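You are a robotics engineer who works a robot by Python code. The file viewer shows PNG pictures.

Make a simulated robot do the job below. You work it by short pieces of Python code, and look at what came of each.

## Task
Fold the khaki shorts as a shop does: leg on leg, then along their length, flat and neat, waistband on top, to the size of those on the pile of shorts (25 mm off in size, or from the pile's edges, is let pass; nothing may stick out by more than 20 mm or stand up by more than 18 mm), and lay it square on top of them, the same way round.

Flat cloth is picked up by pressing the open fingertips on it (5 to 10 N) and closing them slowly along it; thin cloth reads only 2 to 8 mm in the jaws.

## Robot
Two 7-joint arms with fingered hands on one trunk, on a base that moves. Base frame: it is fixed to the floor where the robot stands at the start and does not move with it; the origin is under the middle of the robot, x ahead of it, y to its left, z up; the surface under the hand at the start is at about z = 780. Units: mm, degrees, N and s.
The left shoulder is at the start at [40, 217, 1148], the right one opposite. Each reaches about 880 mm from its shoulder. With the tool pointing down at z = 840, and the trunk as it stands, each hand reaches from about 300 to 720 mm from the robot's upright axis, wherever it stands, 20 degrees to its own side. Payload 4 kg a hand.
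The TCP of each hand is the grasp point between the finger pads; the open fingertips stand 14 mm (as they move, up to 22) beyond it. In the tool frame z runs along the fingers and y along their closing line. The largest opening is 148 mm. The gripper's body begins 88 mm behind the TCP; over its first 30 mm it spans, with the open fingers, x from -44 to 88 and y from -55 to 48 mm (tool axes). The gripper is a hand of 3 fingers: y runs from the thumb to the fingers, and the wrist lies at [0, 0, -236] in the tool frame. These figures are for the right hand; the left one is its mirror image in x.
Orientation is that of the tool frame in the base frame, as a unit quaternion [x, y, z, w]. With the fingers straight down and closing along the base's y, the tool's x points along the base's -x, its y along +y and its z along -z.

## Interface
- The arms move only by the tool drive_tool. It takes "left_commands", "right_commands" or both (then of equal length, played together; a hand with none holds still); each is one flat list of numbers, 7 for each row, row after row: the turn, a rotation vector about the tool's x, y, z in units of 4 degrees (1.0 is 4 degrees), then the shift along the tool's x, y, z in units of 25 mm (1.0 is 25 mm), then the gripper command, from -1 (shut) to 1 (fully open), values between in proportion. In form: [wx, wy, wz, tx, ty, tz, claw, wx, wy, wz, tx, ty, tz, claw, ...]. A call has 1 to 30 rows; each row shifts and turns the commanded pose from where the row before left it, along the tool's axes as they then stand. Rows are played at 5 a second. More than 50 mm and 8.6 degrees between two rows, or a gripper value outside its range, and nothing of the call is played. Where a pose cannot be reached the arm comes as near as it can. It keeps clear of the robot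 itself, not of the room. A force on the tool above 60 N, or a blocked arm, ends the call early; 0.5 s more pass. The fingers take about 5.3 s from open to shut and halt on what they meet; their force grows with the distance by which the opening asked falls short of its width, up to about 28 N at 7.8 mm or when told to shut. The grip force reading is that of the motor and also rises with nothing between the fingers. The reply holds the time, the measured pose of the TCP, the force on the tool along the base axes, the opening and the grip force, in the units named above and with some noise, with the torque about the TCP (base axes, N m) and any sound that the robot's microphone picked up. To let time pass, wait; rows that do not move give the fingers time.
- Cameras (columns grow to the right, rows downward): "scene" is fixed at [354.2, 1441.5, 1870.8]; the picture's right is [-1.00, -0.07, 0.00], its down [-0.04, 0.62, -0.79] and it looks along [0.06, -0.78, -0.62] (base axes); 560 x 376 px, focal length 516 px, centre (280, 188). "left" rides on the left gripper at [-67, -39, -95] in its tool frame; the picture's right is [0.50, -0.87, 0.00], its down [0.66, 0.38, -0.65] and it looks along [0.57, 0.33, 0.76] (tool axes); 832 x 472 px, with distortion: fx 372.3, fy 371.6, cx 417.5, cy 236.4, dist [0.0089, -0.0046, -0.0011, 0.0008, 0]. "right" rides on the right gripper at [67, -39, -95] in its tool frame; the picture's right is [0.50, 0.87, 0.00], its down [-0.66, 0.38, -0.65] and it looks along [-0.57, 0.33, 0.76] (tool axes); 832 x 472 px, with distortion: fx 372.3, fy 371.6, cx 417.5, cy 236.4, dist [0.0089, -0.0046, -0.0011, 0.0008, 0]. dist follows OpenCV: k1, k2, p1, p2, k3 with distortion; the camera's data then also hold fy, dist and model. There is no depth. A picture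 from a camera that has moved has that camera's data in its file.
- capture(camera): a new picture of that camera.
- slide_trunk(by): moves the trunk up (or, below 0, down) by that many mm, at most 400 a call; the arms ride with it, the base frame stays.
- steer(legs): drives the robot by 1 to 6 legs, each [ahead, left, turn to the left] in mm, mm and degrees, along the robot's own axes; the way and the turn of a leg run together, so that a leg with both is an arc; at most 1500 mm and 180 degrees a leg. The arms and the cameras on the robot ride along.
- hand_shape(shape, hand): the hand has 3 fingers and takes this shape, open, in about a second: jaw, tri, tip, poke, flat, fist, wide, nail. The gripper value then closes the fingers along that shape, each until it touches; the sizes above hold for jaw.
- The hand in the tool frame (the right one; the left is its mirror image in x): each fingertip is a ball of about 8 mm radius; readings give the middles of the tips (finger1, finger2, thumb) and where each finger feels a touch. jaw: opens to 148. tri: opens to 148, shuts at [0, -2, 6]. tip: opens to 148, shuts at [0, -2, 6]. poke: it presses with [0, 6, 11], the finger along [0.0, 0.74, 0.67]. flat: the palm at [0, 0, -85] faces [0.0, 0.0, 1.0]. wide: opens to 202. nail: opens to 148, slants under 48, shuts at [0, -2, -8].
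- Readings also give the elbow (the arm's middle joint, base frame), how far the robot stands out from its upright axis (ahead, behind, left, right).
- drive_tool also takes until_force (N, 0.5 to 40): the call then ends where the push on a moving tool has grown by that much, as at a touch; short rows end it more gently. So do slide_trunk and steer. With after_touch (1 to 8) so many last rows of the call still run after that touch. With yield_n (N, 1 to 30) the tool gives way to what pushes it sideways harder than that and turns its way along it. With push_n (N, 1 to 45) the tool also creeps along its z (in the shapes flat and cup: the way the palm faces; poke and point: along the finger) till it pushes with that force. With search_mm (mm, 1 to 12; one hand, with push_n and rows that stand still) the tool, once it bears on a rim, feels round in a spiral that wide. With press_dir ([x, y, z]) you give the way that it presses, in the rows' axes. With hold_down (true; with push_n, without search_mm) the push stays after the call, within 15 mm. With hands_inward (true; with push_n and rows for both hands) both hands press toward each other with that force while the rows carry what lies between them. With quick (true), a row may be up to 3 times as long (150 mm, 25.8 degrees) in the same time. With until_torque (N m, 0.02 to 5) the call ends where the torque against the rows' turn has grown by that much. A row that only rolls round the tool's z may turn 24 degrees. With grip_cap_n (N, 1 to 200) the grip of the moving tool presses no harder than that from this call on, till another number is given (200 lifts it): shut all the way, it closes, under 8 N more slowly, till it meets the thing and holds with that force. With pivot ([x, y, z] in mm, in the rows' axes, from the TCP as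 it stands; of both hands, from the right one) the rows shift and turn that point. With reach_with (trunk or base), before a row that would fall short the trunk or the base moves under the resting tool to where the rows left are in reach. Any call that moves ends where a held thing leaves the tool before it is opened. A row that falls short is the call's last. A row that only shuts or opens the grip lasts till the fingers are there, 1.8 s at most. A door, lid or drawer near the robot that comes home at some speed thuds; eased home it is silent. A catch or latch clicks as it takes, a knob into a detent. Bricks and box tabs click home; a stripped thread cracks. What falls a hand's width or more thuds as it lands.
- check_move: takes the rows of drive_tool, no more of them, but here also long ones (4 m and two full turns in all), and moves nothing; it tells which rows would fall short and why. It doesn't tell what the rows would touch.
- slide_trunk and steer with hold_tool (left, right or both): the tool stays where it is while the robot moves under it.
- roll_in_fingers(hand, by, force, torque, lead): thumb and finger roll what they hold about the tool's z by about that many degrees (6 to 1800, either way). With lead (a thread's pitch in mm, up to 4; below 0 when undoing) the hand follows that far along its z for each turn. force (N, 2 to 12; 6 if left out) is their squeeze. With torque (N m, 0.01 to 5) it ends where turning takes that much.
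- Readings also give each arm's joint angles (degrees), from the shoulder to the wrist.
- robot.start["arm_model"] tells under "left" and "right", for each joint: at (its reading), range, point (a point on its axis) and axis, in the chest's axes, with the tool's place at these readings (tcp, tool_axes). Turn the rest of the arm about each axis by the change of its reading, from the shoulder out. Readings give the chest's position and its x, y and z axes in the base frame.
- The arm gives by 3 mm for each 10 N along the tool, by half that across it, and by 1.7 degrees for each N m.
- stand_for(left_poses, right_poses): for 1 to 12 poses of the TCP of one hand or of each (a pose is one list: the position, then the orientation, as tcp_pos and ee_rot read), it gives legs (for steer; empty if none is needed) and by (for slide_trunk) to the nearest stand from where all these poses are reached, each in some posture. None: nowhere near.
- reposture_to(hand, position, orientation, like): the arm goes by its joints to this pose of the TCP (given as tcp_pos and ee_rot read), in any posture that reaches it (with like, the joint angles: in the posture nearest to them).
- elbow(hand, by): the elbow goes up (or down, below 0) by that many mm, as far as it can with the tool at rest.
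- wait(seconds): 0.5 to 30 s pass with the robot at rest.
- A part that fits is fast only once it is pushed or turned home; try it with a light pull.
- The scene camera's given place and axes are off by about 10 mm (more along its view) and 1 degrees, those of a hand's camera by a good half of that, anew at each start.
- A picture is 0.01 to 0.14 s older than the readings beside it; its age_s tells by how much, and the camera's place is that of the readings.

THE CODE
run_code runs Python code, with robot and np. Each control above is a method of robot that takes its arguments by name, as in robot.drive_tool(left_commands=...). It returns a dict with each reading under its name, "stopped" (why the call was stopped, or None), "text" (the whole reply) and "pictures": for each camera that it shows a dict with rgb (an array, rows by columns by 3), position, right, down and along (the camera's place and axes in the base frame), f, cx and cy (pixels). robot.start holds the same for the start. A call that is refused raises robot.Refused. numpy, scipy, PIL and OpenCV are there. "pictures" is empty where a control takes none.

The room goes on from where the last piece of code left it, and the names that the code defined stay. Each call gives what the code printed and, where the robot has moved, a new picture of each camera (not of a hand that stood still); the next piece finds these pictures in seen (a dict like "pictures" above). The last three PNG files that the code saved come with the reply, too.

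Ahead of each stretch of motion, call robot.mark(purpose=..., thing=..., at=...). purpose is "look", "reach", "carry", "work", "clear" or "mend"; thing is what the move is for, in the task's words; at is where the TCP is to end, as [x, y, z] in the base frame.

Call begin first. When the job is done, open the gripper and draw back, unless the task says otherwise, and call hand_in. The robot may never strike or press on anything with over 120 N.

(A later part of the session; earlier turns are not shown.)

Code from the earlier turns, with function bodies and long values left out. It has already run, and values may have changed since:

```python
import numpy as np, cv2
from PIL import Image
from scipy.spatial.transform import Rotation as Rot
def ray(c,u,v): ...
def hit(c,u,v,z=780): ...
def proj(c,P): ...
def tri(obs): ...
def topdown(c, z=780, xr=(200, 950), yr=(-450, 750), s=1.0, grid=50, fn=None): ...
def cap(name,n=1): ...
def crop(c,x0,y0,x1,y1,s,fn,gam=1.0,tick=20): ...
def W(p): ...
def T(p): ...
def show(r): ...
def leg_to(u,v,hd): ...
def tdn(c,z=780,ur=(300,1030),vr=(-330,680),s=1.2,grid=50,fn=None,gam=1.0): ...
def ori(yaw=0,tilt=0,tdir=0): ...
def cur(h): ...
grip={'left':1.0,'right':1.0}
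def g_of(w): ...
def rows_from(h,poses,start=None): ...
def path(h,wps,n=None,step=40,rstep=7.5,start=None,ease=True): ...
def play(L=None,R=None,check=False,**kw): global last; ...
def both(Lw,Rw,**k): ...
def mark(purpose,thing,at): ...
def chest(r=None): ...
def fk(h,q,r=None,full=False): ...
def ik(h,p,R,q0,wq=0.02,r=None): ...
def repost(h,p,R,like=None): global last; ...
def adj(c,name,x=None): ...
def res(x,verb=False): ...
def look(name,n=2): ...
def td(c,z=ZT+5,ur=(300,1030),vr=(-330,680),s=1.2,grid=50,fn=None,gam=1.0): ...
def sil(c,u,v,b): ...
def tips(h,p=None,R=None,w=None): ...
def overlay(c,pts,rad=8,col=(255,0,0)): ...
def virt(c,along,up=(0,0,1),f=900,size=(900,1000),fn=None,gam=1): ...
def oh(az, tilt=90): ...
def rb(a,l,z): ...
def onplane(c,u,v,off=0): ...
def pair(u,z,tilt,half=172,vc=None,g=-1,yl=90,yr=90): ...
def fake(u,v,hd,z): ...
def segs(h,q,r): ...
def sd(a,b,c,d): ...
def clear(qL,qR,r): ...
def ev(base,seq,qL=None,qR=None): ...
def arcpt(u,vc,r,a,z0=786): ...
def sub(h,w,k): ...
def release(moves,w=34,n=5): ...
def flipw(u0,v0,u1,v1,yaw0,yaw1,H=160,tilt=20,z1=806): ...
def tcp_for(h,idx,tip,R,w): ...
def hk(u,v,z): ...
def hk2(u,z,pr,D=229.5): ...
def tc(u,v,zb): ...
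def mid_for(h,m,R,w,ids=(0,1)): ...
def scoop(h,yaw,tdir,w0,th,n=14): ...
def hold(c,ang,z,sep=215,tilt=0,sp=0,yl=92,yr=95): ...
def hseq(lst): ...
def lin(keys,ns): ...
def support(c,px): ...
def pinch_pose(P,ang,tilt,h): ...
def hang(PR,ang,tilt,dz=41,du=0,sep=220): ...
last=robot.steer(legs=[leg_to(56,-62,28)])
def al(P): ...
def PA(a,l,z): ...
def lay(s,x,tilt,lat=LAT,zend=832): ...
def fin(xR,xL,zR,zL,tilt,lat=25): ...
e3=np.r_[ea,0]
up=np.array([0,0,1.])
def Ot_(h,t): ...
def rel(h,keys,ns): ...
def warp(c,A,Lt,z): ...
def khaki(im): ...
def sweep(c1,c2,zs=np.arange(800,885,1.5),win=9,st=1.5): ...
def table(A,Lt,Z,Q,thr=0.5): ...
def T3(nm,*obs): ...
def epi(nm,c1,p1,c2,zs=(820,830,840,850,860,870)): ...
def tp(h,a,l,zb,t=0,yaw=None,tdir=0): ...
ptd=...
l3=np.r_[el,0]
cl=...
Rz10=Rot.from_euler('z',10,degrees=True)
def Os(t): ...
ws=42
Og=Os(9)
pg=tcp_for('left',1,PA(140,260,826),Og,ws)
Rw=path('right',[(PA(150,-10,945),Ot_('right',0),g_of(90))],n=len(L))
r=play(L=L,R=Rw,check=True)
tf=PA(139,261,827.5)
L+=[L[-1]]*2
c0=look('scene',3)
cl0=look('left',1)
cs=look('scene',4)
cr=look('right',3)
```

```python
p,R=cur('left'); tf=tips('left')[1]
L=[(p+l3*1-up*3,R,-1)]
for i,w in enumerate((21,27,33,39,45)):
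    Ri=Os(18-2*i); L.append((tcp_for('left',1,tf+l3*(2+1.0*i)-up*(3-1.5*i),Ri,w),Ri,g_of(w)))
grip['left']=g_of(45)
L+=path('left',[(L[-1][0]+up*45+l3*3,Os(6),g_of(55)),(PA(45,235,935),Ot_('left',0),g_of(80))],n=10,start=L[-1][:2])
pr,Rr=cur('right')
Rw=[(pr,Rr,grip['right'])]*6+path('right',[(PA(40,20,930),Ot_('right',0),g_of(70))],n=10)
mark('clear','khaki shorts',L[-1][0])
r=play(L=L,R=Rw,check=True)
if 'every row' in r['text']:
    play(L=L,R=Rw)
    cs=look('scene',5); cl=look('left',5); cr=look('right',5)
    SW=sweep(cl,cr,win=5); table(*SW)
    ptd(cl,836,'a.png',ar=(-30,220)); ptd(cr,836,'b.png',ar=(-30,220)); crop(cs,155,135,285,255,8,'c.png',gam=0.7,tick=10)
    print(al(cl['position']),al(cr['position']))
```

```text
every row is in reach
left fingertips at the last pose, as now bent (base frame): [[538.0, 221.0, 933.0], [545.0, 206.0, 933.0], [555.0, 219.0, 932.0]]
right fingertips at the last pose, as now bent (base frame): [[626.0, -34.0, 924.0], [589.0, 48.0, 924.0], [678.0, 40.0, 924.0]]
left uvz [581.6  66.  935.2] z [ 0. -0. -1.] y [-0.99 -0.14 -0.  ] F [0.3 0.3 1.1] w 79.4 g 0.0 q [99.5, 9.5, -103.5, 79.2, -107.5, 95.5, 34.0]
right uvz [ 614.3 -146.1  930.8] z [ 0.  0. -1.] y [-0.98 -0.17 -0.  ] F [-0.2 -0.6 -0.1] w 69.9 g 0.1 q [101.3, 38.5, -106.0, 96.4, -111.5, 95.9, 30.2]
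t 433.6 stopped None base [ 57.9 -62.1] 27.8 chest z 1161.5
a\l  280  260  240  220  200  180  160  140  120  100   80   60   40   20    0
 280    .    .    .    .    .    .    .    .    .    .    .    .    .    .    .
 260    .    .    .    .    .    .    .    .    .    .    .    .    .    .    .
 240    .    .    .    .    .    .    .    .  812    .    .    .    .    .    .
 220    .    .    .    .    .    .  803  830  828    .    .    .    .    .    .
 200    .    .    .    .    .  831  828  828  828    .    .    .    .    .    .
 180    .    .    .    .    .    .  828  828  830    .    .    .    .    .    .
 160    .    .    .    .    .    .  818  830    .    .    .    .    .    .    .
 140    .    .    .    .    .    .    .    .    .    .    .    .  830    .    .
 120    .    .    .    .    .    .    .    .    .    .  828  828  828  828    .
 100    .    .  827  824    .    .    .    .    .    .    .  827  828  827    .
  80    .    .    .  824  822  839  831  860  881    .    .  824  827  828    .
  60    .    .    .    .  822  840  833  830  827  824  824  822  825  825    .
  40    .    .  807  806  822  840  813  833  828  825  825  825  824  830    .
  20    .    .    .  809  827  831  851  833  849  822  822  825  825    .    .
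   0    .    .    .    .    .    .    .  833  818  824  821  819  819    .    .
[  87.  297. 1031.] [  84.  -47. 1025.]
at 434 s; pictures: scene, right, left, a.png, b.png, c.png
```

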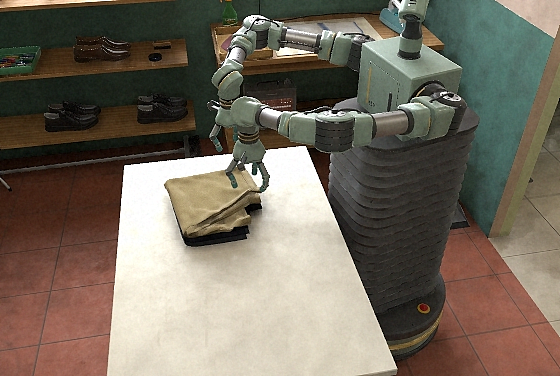

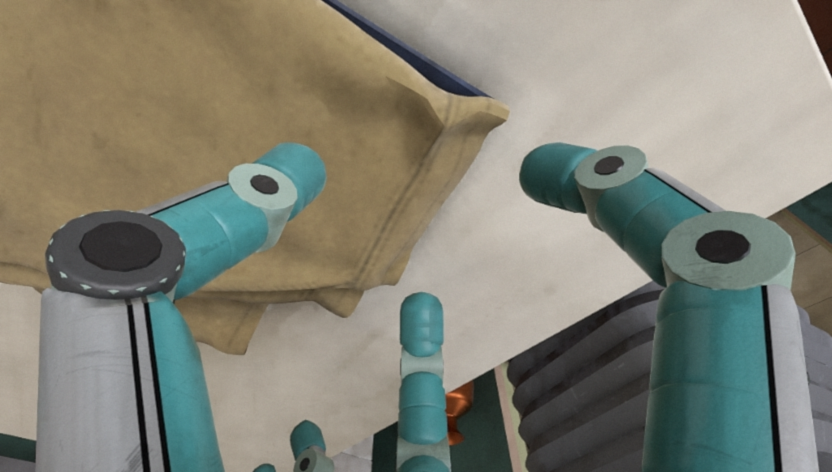

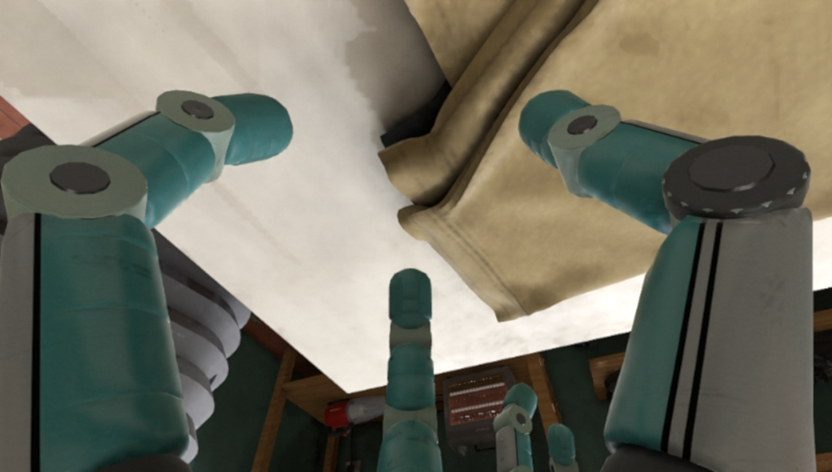

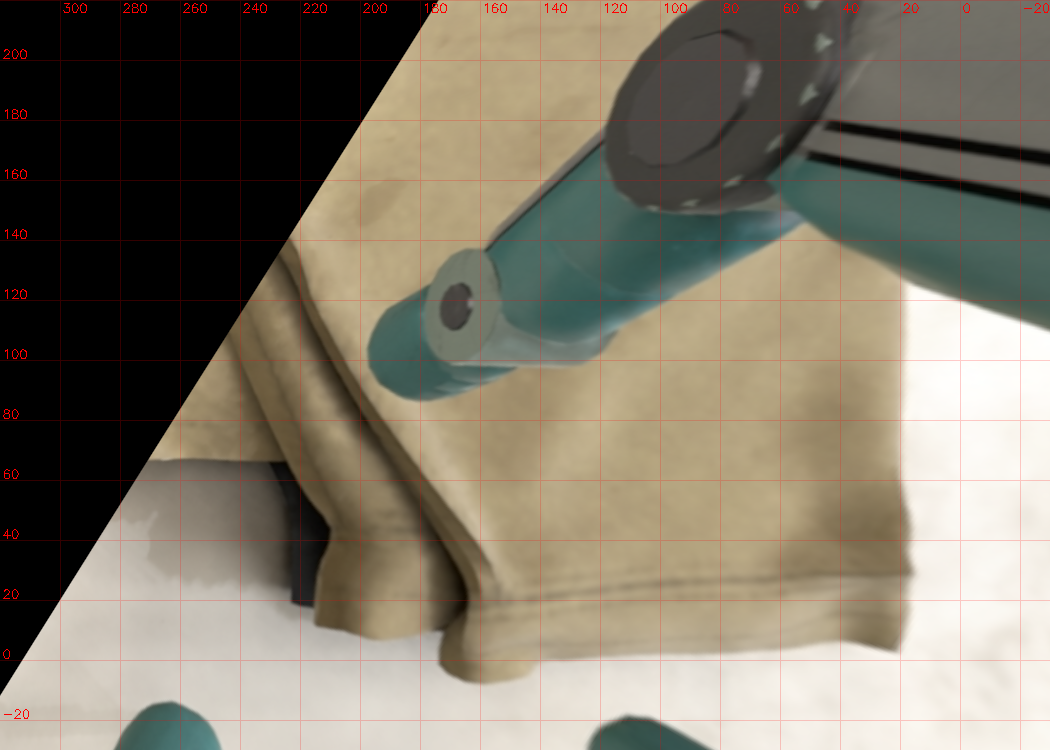

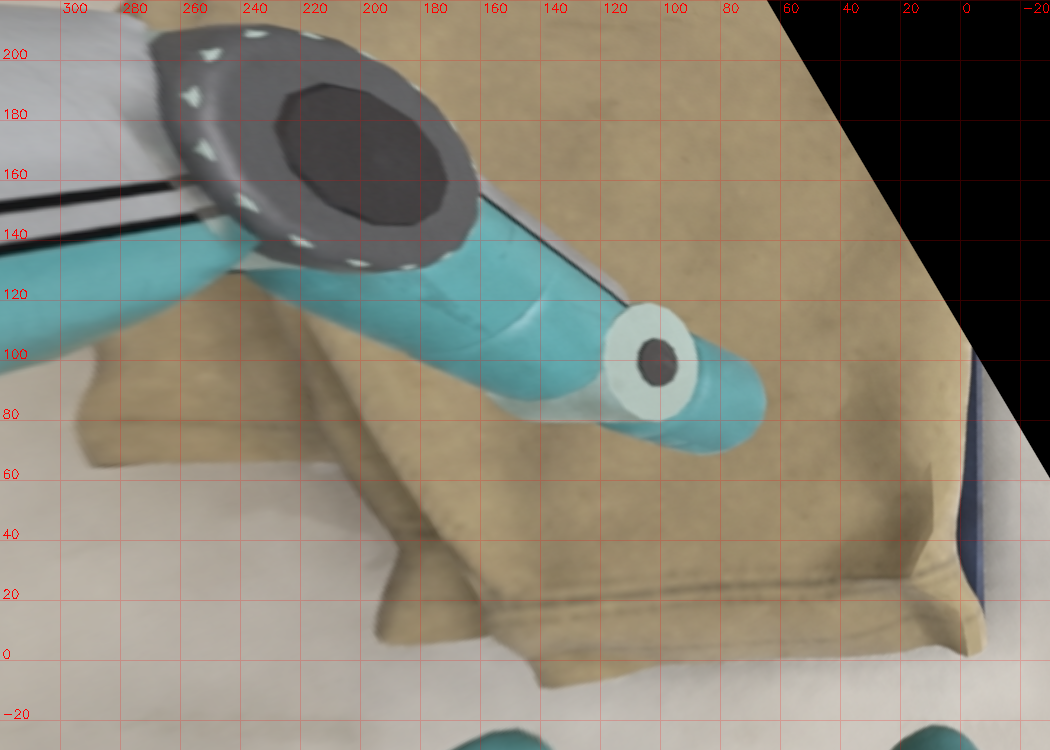

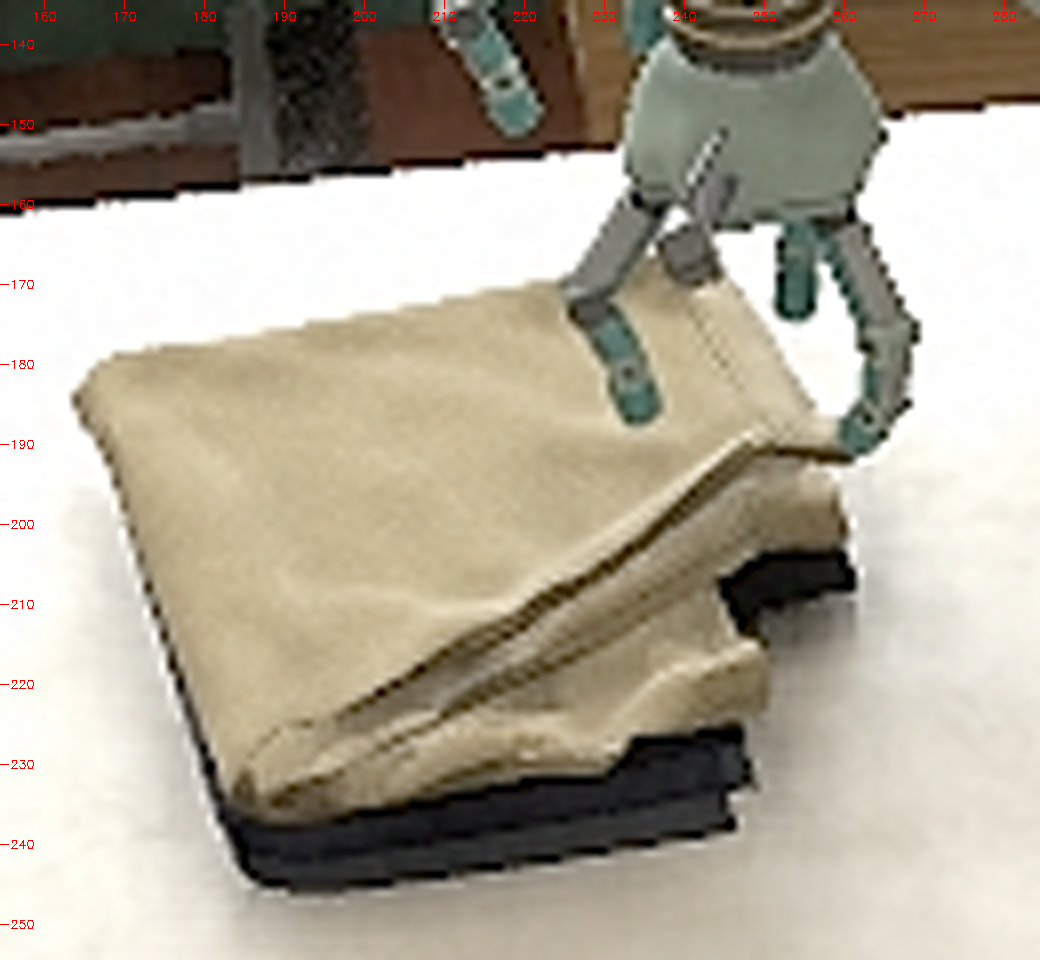

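```python
crop(cs,200,205,260,245,18,'a.png',gam=0.9,tick=10)
crop(cr,170,270,420,370,4.4,'b.png',gam=0.8,tick=20)
crop(cs,158,170,200,250,13,'c.png',gam=0.9,tick=10)
T3('inner hem top corner',(cs,249.3,215.3),(cr,245,354))
T3('under waist corner',(cs,259,195.5),(cr,350,317))
T3('top waist corner',(cl,402,222),(cr,398,285))
T3('waist peak',(cl,527,314),(cr,444,123))
for z in (816,821,826): print('crotch',al(hit(cs,163.4,184.5,z)),'left edge',al(hit(cs,229,231.5,z-6)),'far-left',al(hit(cs,183,234,z)))
```

```text
inner hem top corner [ 66. 281. 840.] [1.8 1.8]
under waist corner [  5. 193. 834.] [2. 2.]
top waist corner [-16. 152. 821.] [3.1 3.1]
waist peak [ 28.  16. 835.] [0.1 0.1]
crotch [284.   3. 816.] left edge [139. 298. 810.] far-left [272. 267. 816.]
crotch [284.  10. 821.] left edge [140. 303. 815.] far-left [273. 272. 821.]
crotch [285.  17. 826.] left edge [141. 308. 820.] far-left [273. 278. 826.]
at 434 s; pictures: a.png, b.png, c.png
```

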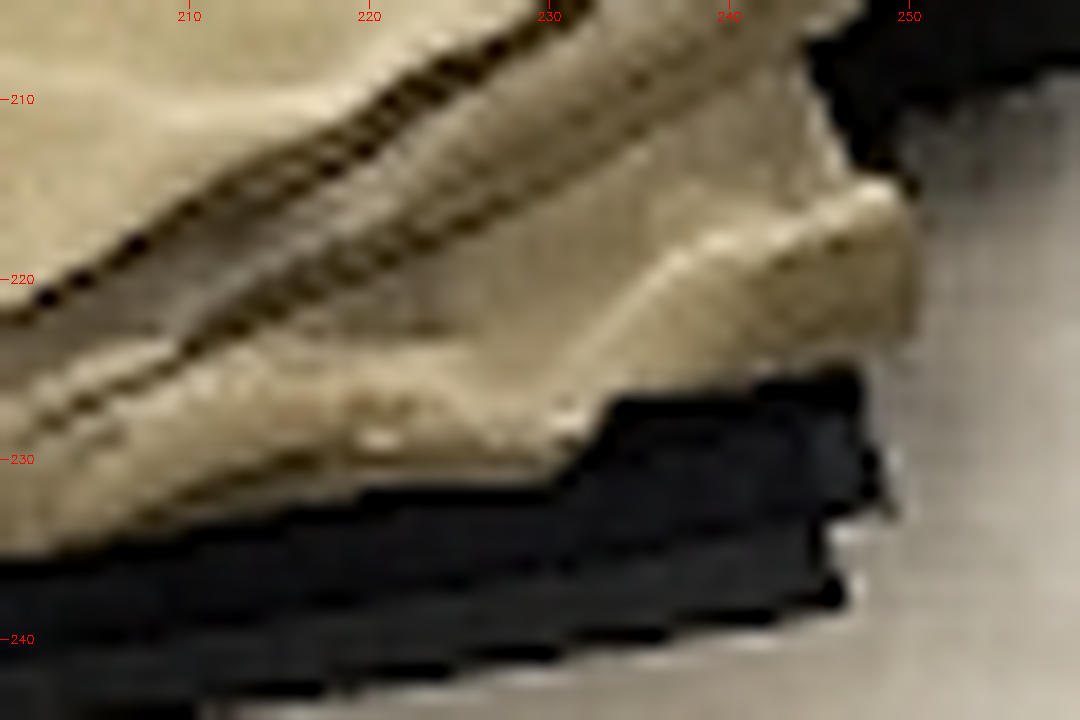

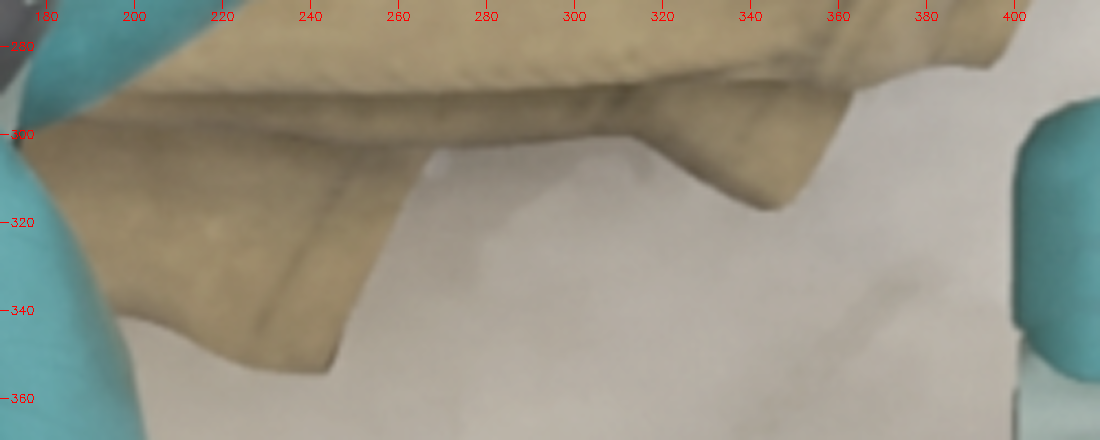

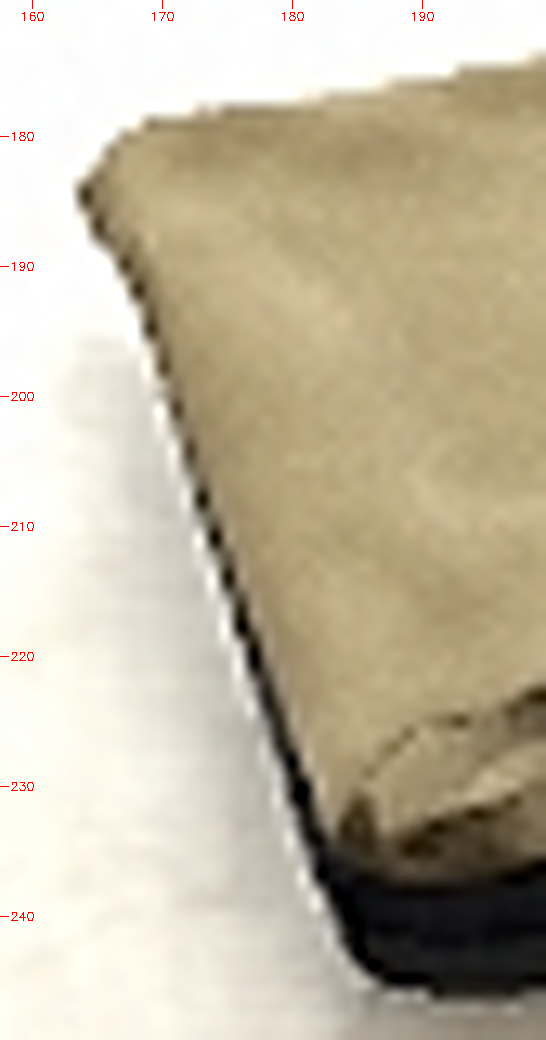

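```python
a=tp('left',84,279,852,0)
L=path('left',[(a[0]+up*35,a[1],-1),a],n=12)+[tp('left',84,279,z,0) for z in (842,832,824,819)]
for i in range(len(L)): L[i]=(L[i][0],L[i][1],g_of(max(0,79-5.6*(i+1))))
ks=[(84,279,818,0),(84,279,818,0),(125,284,819,2),(190,281,820,15),(240,273,823,25),(262,270,823,30)]
L2=[tp('left',*map(float,k)) for k in lin(ks,(2,4,6,5,2))]
r=play(L=L[1::2]+L2,check=True)
if 'every row' in r['text']:
    mark('reach','khaki shorts: edge of the legs',L[-1][0])
    play(L=L)
    mark('work','khaki shorts: smooth the edge of the legs',L2[-1][0])
    play(L=L2,push_n=3)
    print(al(tips('left').mean(0)))
    cs=look('scene',4); cr=look('right',3); crop(cs,155,135,285,255,8,'c.png',gam=0.7,tick=10); ptd(cr,825,'b.png',ar=(-30,220))
```

```text
every row is in reach
left fingertips at the last pose, as now bent (base frame): [[692.0, 368.0, 820.0], [727.0, 293.0, 820.0], [766.0, 356.0, 856.0]]
left uvz [613.7 117.  832.1] z [-0.  0. -1.] y [-0.99 -0.17  0.  ] F [0.8 0.7 2.6] w 0.0 g 20.8 q [88.9, 9.9, -107.2, 66.9, -109.9, 87.6, 27.6]
right uvz [ 614.1 -145.9  930.9] z [ 0. -0. -1.] y [-0.98 -0.17  0.  ] F [-0.2 -1.2 -0.1] w 69.9 g 0.1 q [101.2, 38.5, -106.0, 96.5, -111.4, 95.9, 30.2]
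t 437.3 stopped None base [ 57.9 -62.1] 27.8 chest z 1161.5
left uvz [783.9 136.6 848.3] z [ 0.49  0.08 -0.87] y [-0.85 -0.15 -0.5 ] F [ 0.1  0.1 -0.2] w 0.0 g 28.4 q [84.4, -0.6, -105.1, 39.3, -120.5, 62.0, 29.5]
right uvz [ 614.2 -146.1  930.8] z [ 0. -0. -1.] y [-0.98 -0.17  0.  ] F [-0.2 -0.7  0.5] w 69.9 g 0.1 q [101.3, 38.5, -106.0, 96.5, -111.4, 95.9, 30.2]
t 442.0 stopped None base [ 57.9 -62.1] 27.8 chest z 1161.5
[258. 270. 841.]
at 442 s; pictures: scene, left, c.png, b.png
```

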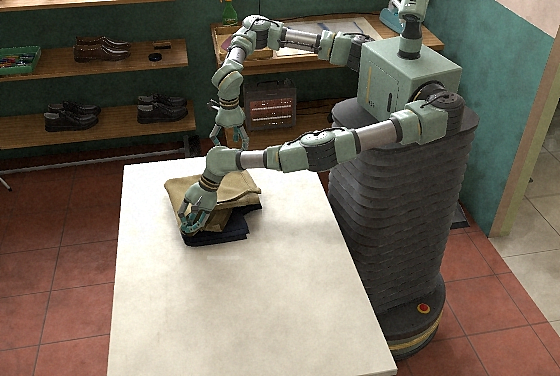

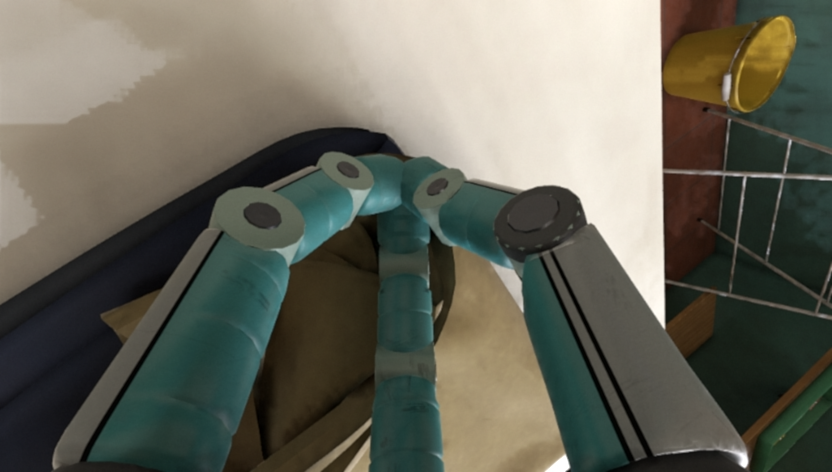

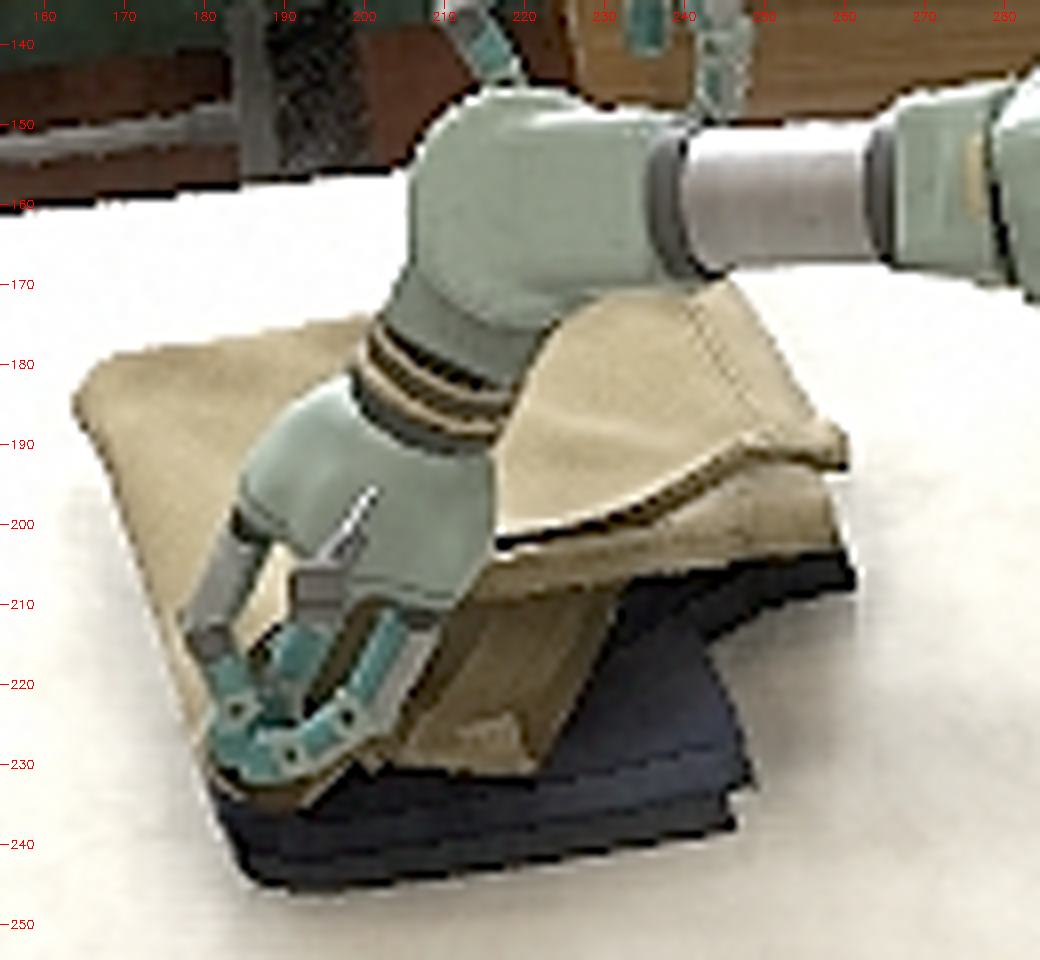

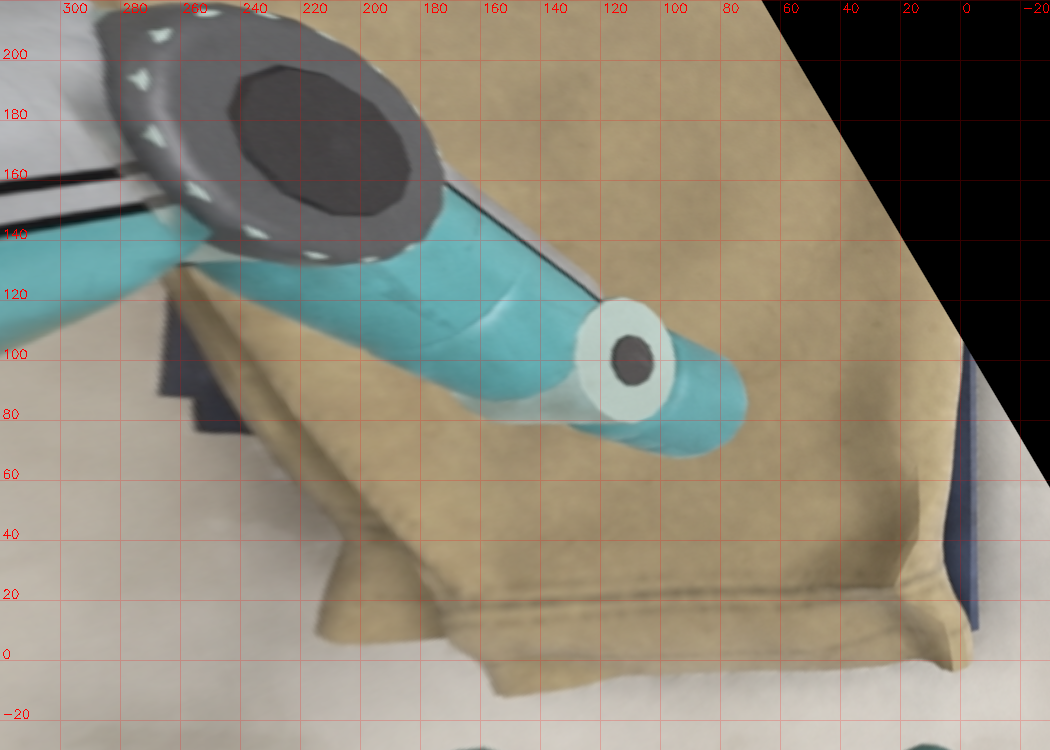

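```python
cs=robot.capture(camera='scene')['pictures']['scene']
cl=robot.capture(camera='left')['pictures']['left']
cr=robot.capture(camera='right')['pictures']['right']
from PIL import Image
crop(cs,155,135,285,255,8,'c.png',gam=0.7,tick=10)
Image.fromarray(cl['rgb']).save('l.png');Image.fromarray(cr['rgb']).save('r.png')
print(cur('left'),cur('right'))
print([al(t) for t in tips('left')])
```

```text
(array([783.85787772, 136.57637989, 848.3       ]), Rotation.from_matrix(array([[ 0.17088009, -0.85293223,  0.49326119],
                            [-0.9852911 , -0.14853437,  0.08449251],
                            [ 0.00119986, -0.50044395, -0.86576811]]))) (array([ 614.20276797, -146.14721966,  930.8       ]), Rotation.from_matrix(array([[ 0.17373166, -0.98479303,  0.        ],
                            [-0.98479303, -0.17373166, -0.        ],
                            [ 0.        ,  0.        , -1.        ]])))
[array([255., 274., 840.]), array([255., 265., 839.]), array([262., 270., 845.])]
at 442 s; pictures: c.png, l.png, r.png
```

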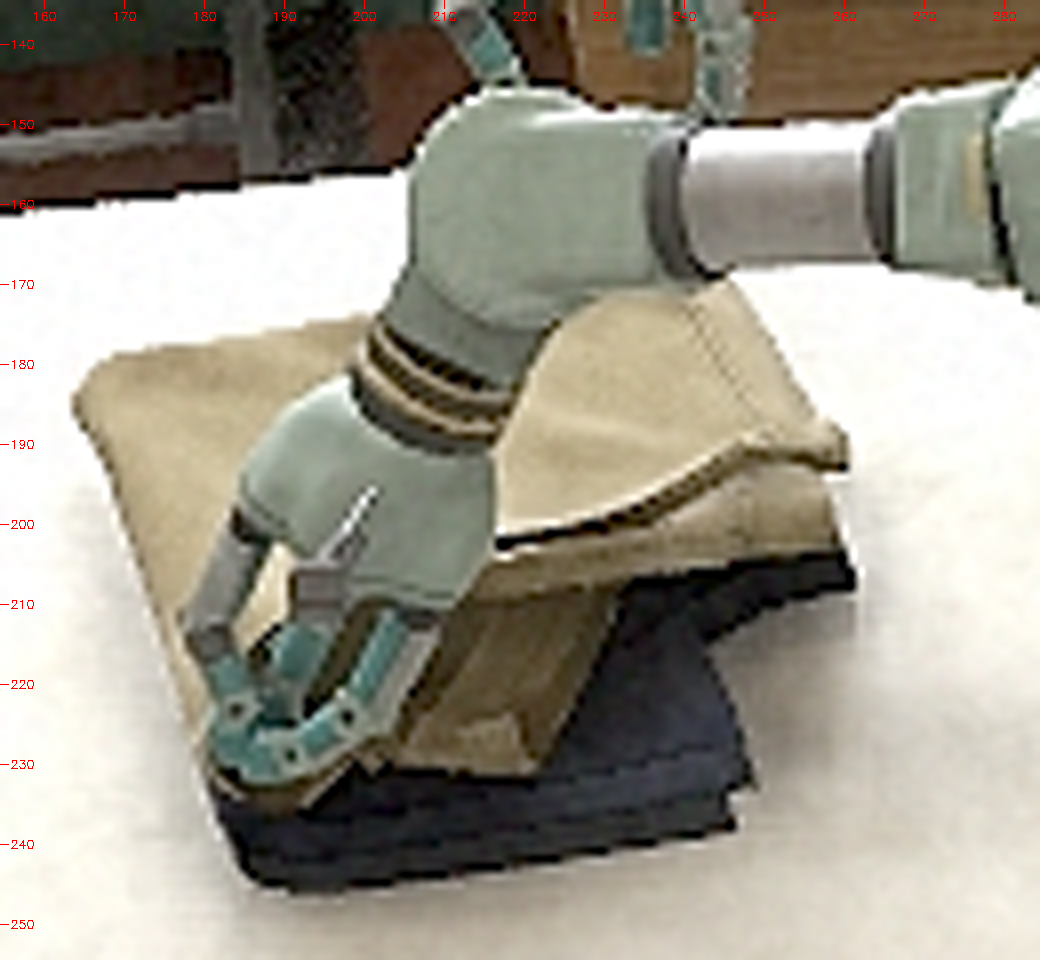

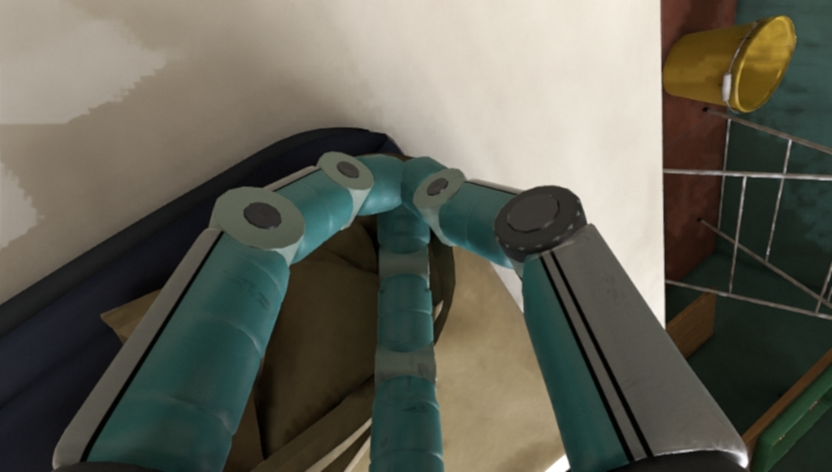

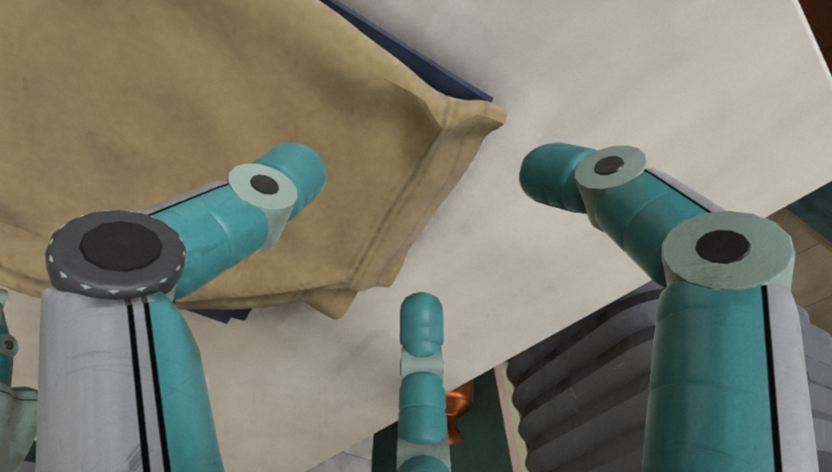

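```python
cl=look('left',4); cs=look('scene',6)
crop(cl,80,130,560,472,2.5,'l.png',gam=0.55,tick=40)
crop(cs,165,185,265,250,11,'c.png',gam=0.6,tick=10)
ptd(cs,825,'t.png')
```

```text
at 442 s; pictures: l.png, c.png, t.png
```

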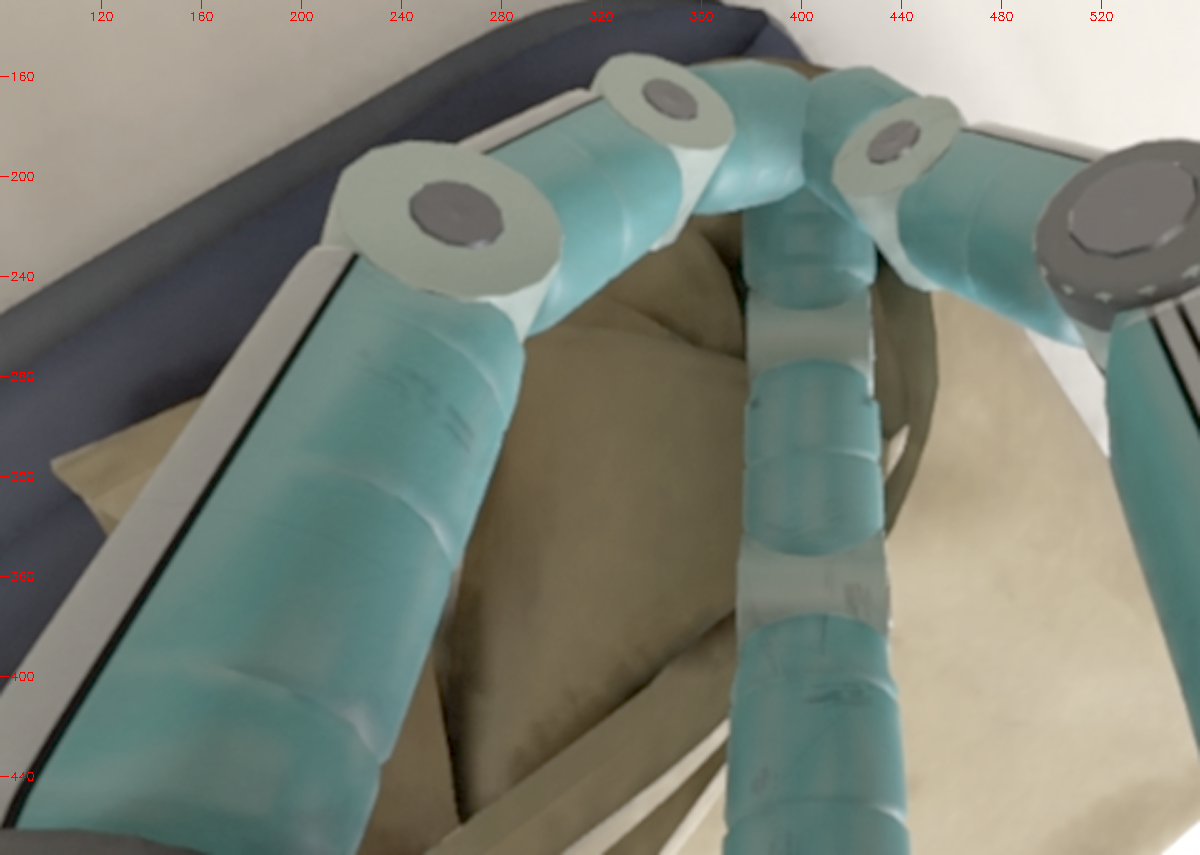

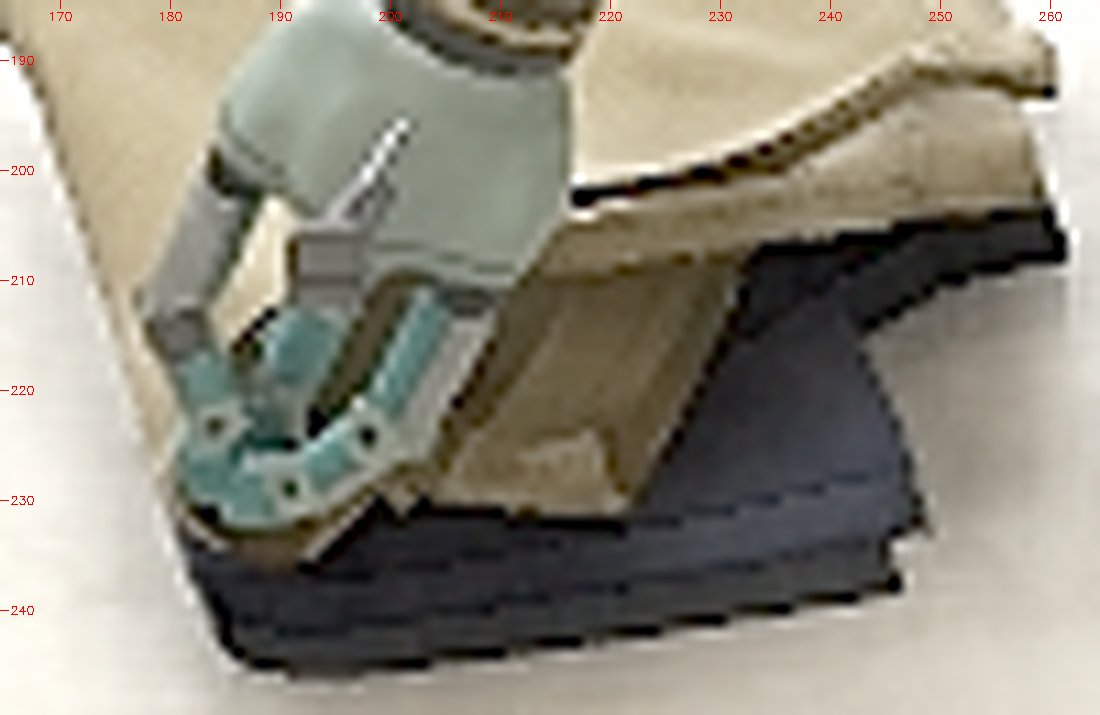

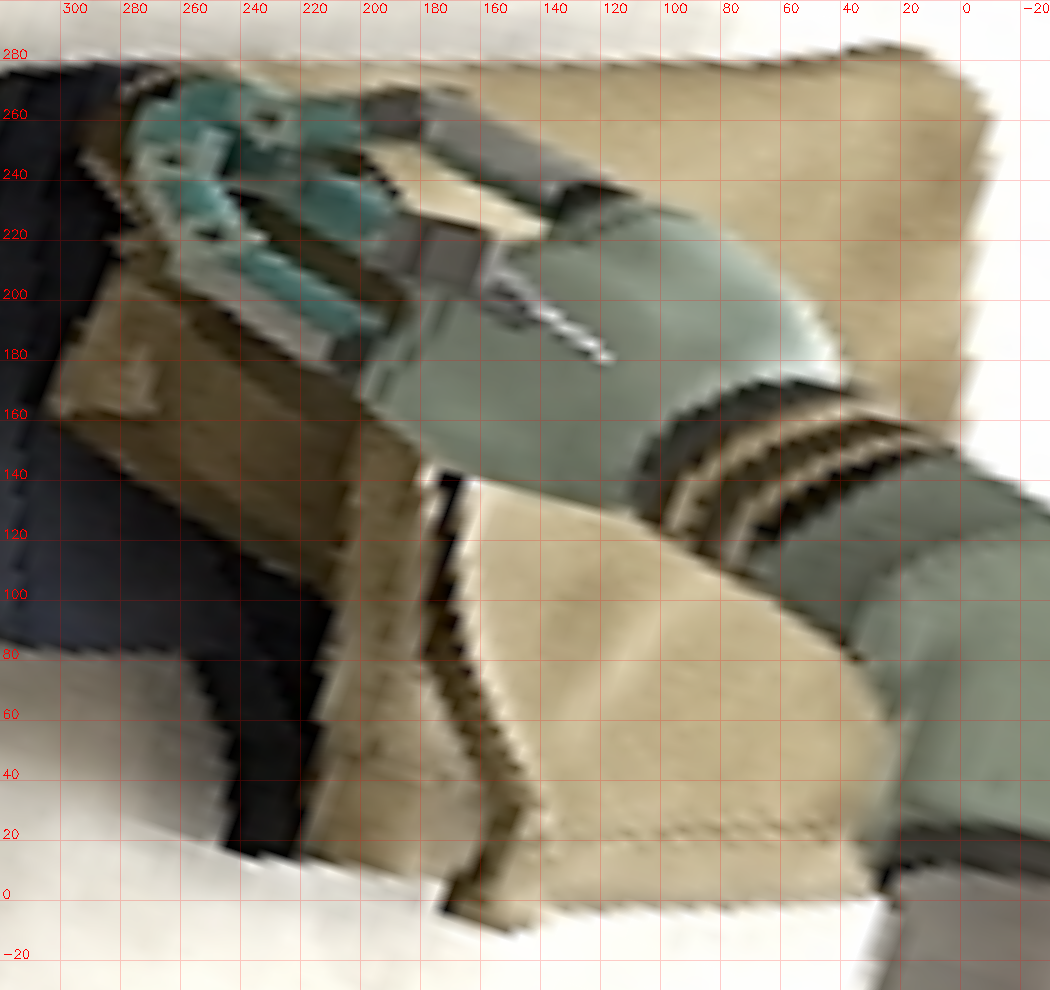

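```python
p,R=cur('left')
tgt=PA(175,280,925)
L=path('left',[(p+np.array([-3,0,30]),R,-1),(tgt,Ot_('left',14),g_of(70))],n=10)
r=play(L=L,check=True)
if 'every row' in r['text']:
    mark('mend','khaki shorts: bunched leg corner',tgt)
    play(L=L)
    cl=look('left',4); cs=look('scene',6); cr=look('right',4)
    crop(cl,0,0,832,472,1.5,'l.png',gam=0.6,tick=40)
    crop(cs,165,170,275,250,10,'c.png',gam=0.6,tick=10)
    ptd(cl,828,'t.png',gam=0.6)
```

```text
every row is in reach
left fingertips at the last pose, as now bent (base frame): [[640.0, 315.0, 918.0], [643.0, 306.0, 917.0], [649.0, 313.0, 920.0]]
left uvz [702.4 133.  925.8] z [ 0.24  0.04 -0.97] y [-0.96 -0.14 -0.24] F [0.3 0.8 0.6] w 69.4 g 0.1 q [96.6, 6.8, -106.3, 57.2, -111.0, 84.0, 22.0]
right uvz [ 614.2 -146.1  930.7] z [ 0. -0. -1.] y [-0.98 -0.17  0.  ] F [-0.2 -0.6  0.2] w 69.9 g 0.1 q [101.3, 38.5, -106.0, 96.5, -111.4, 95.9, 30.2]
t 444.5 stopped None base [ 57.9 -62.1] 27.8 chest z 1161.5
at 445 s; pictures: scene, left, l.png, c.png, t.png
```

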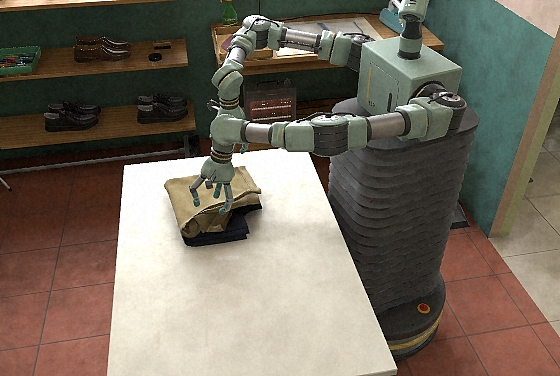

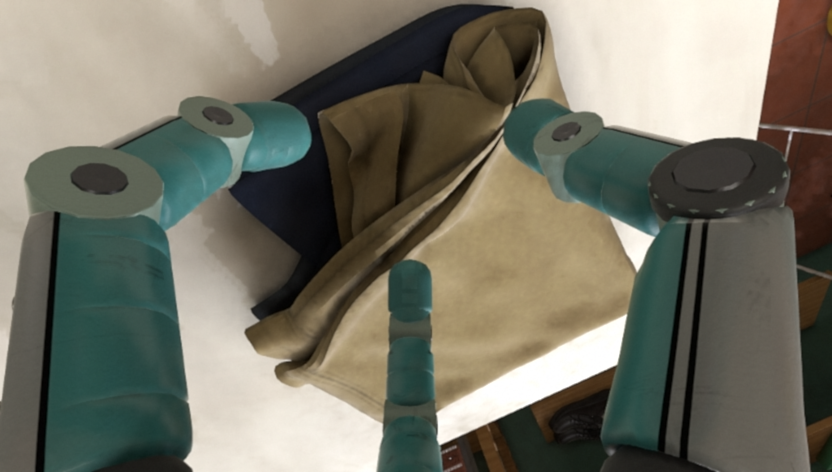

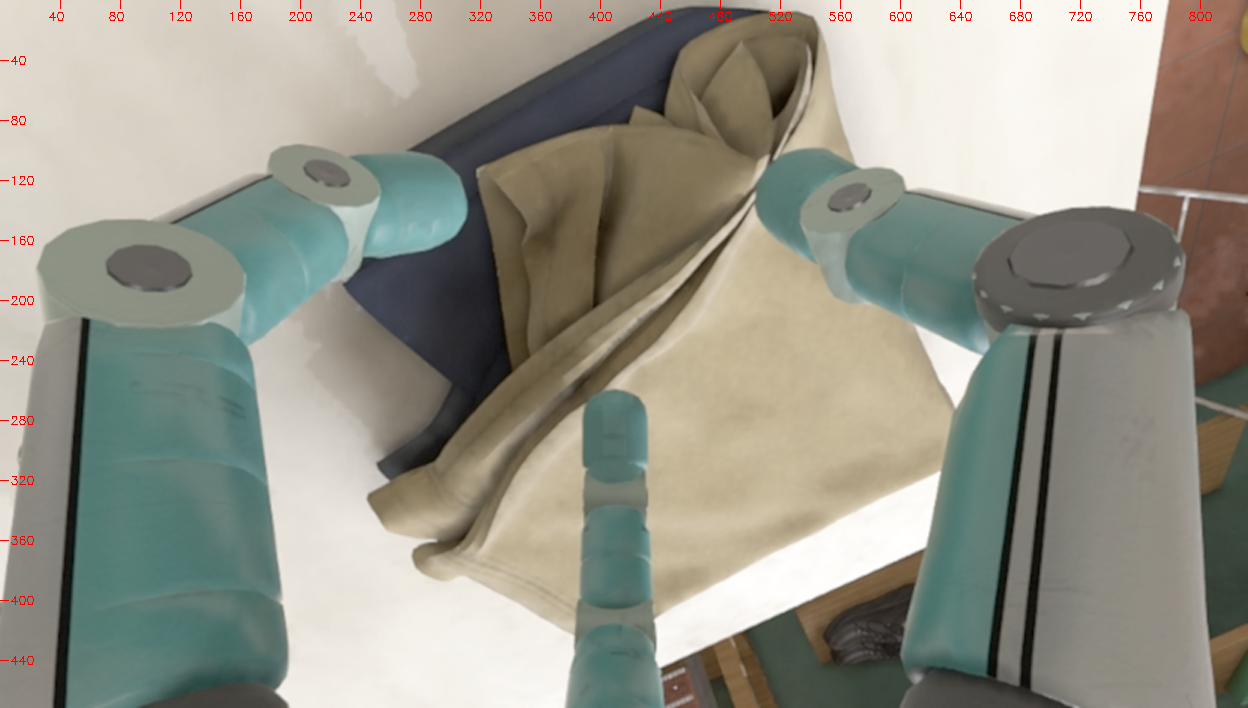

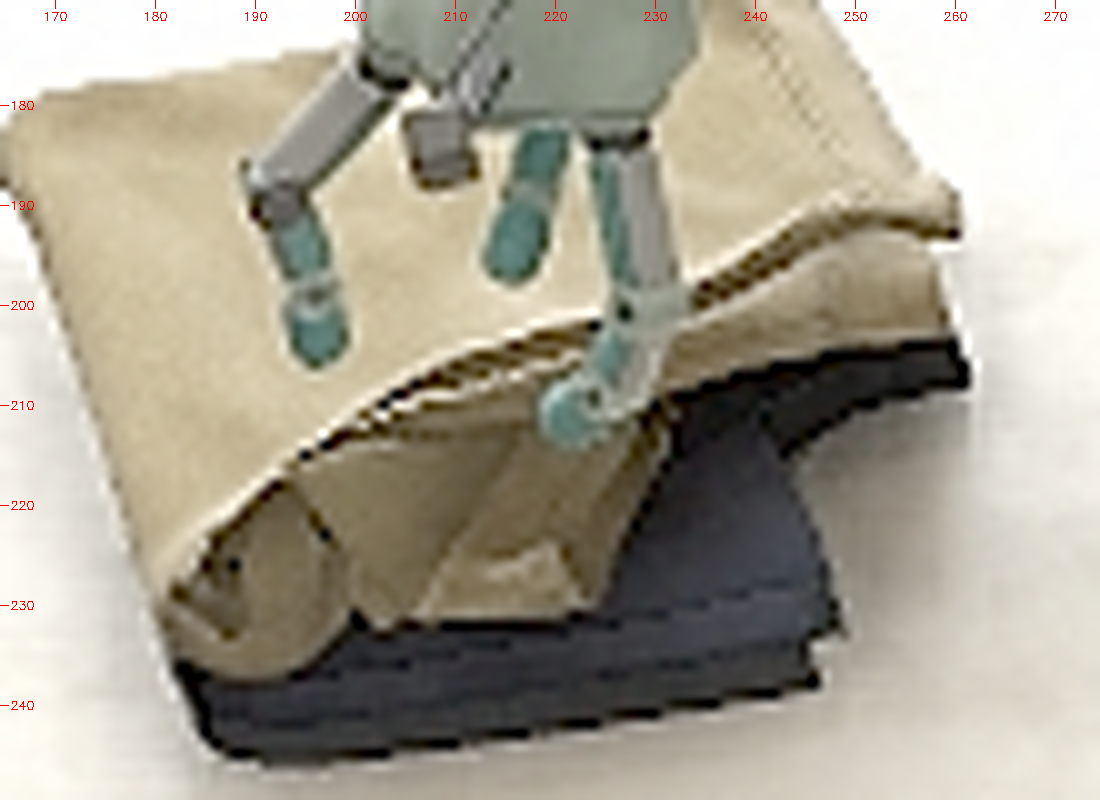

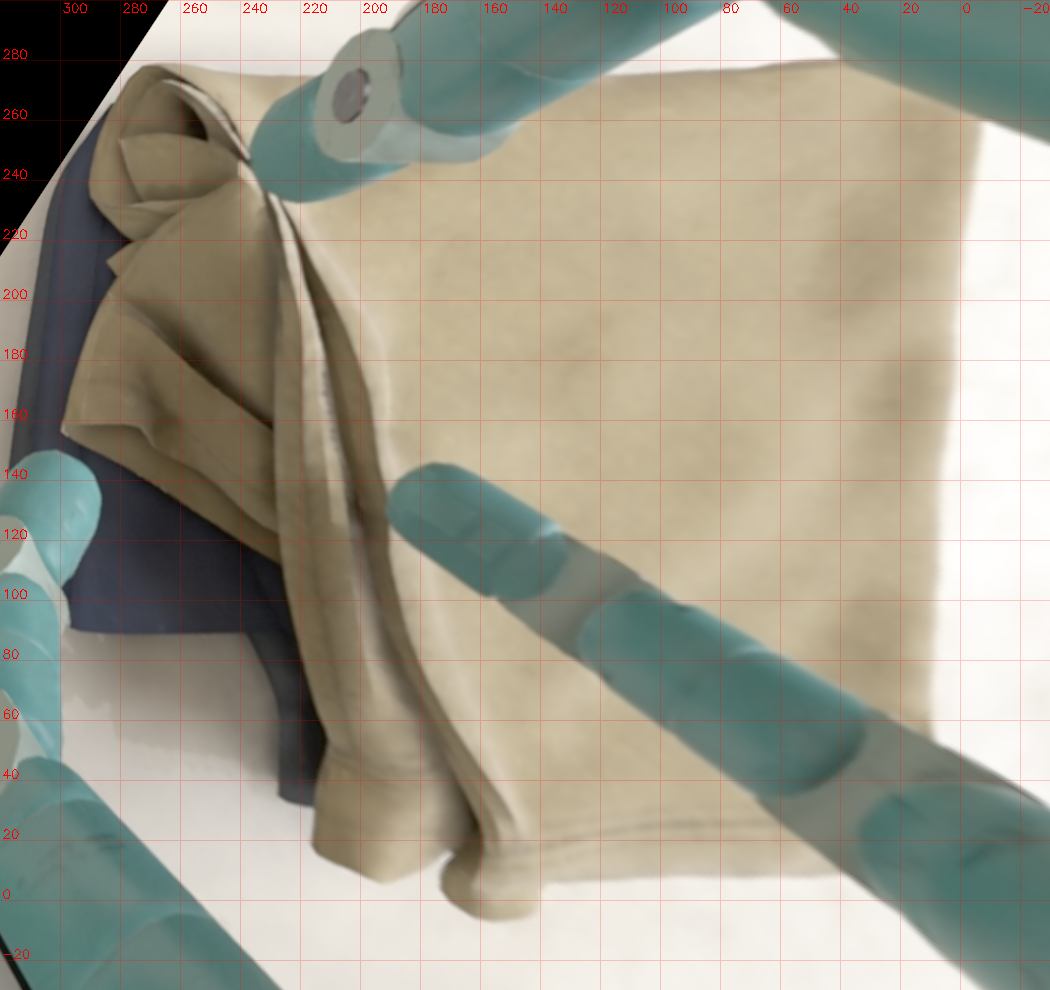

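```python
crop(cl,300,0,580,270,4,'l.png',gam=0.55,tick=20)
crop(cs,175,195,240,245,16,'c.png',gam=0.6,tick=5)
T3('outer hem corner',(cl,318,113),(cs,223.5,231))
T3('small corner',(cl,423,71),(cs,202,232.5))
T3('inner corner?',(cl,494,27),(cs,189,233))
T3('pleat start',(cl,409,84),(cs,206,231.5))
T3('peak',(cl,350,140),(cs,220.5,223.5))
print(al(cl['position']), al(cs['position']))
```

```text
outer hem corner [155. 297. 817.] [0.4 0.4]
small corner [216. 280. 815.] [1.8 1.8]
inner corner? [255. 279. 825.] [0.7 0.7]
pleat start [204. 280. 815.] [0.6 0.6]
peak [160. 280. 834.] [1.4 1.4]
[ 193.  341. 1030.] [ 390. 1432. 1879.]
at 445 s; pictures: l.png, c.png
```

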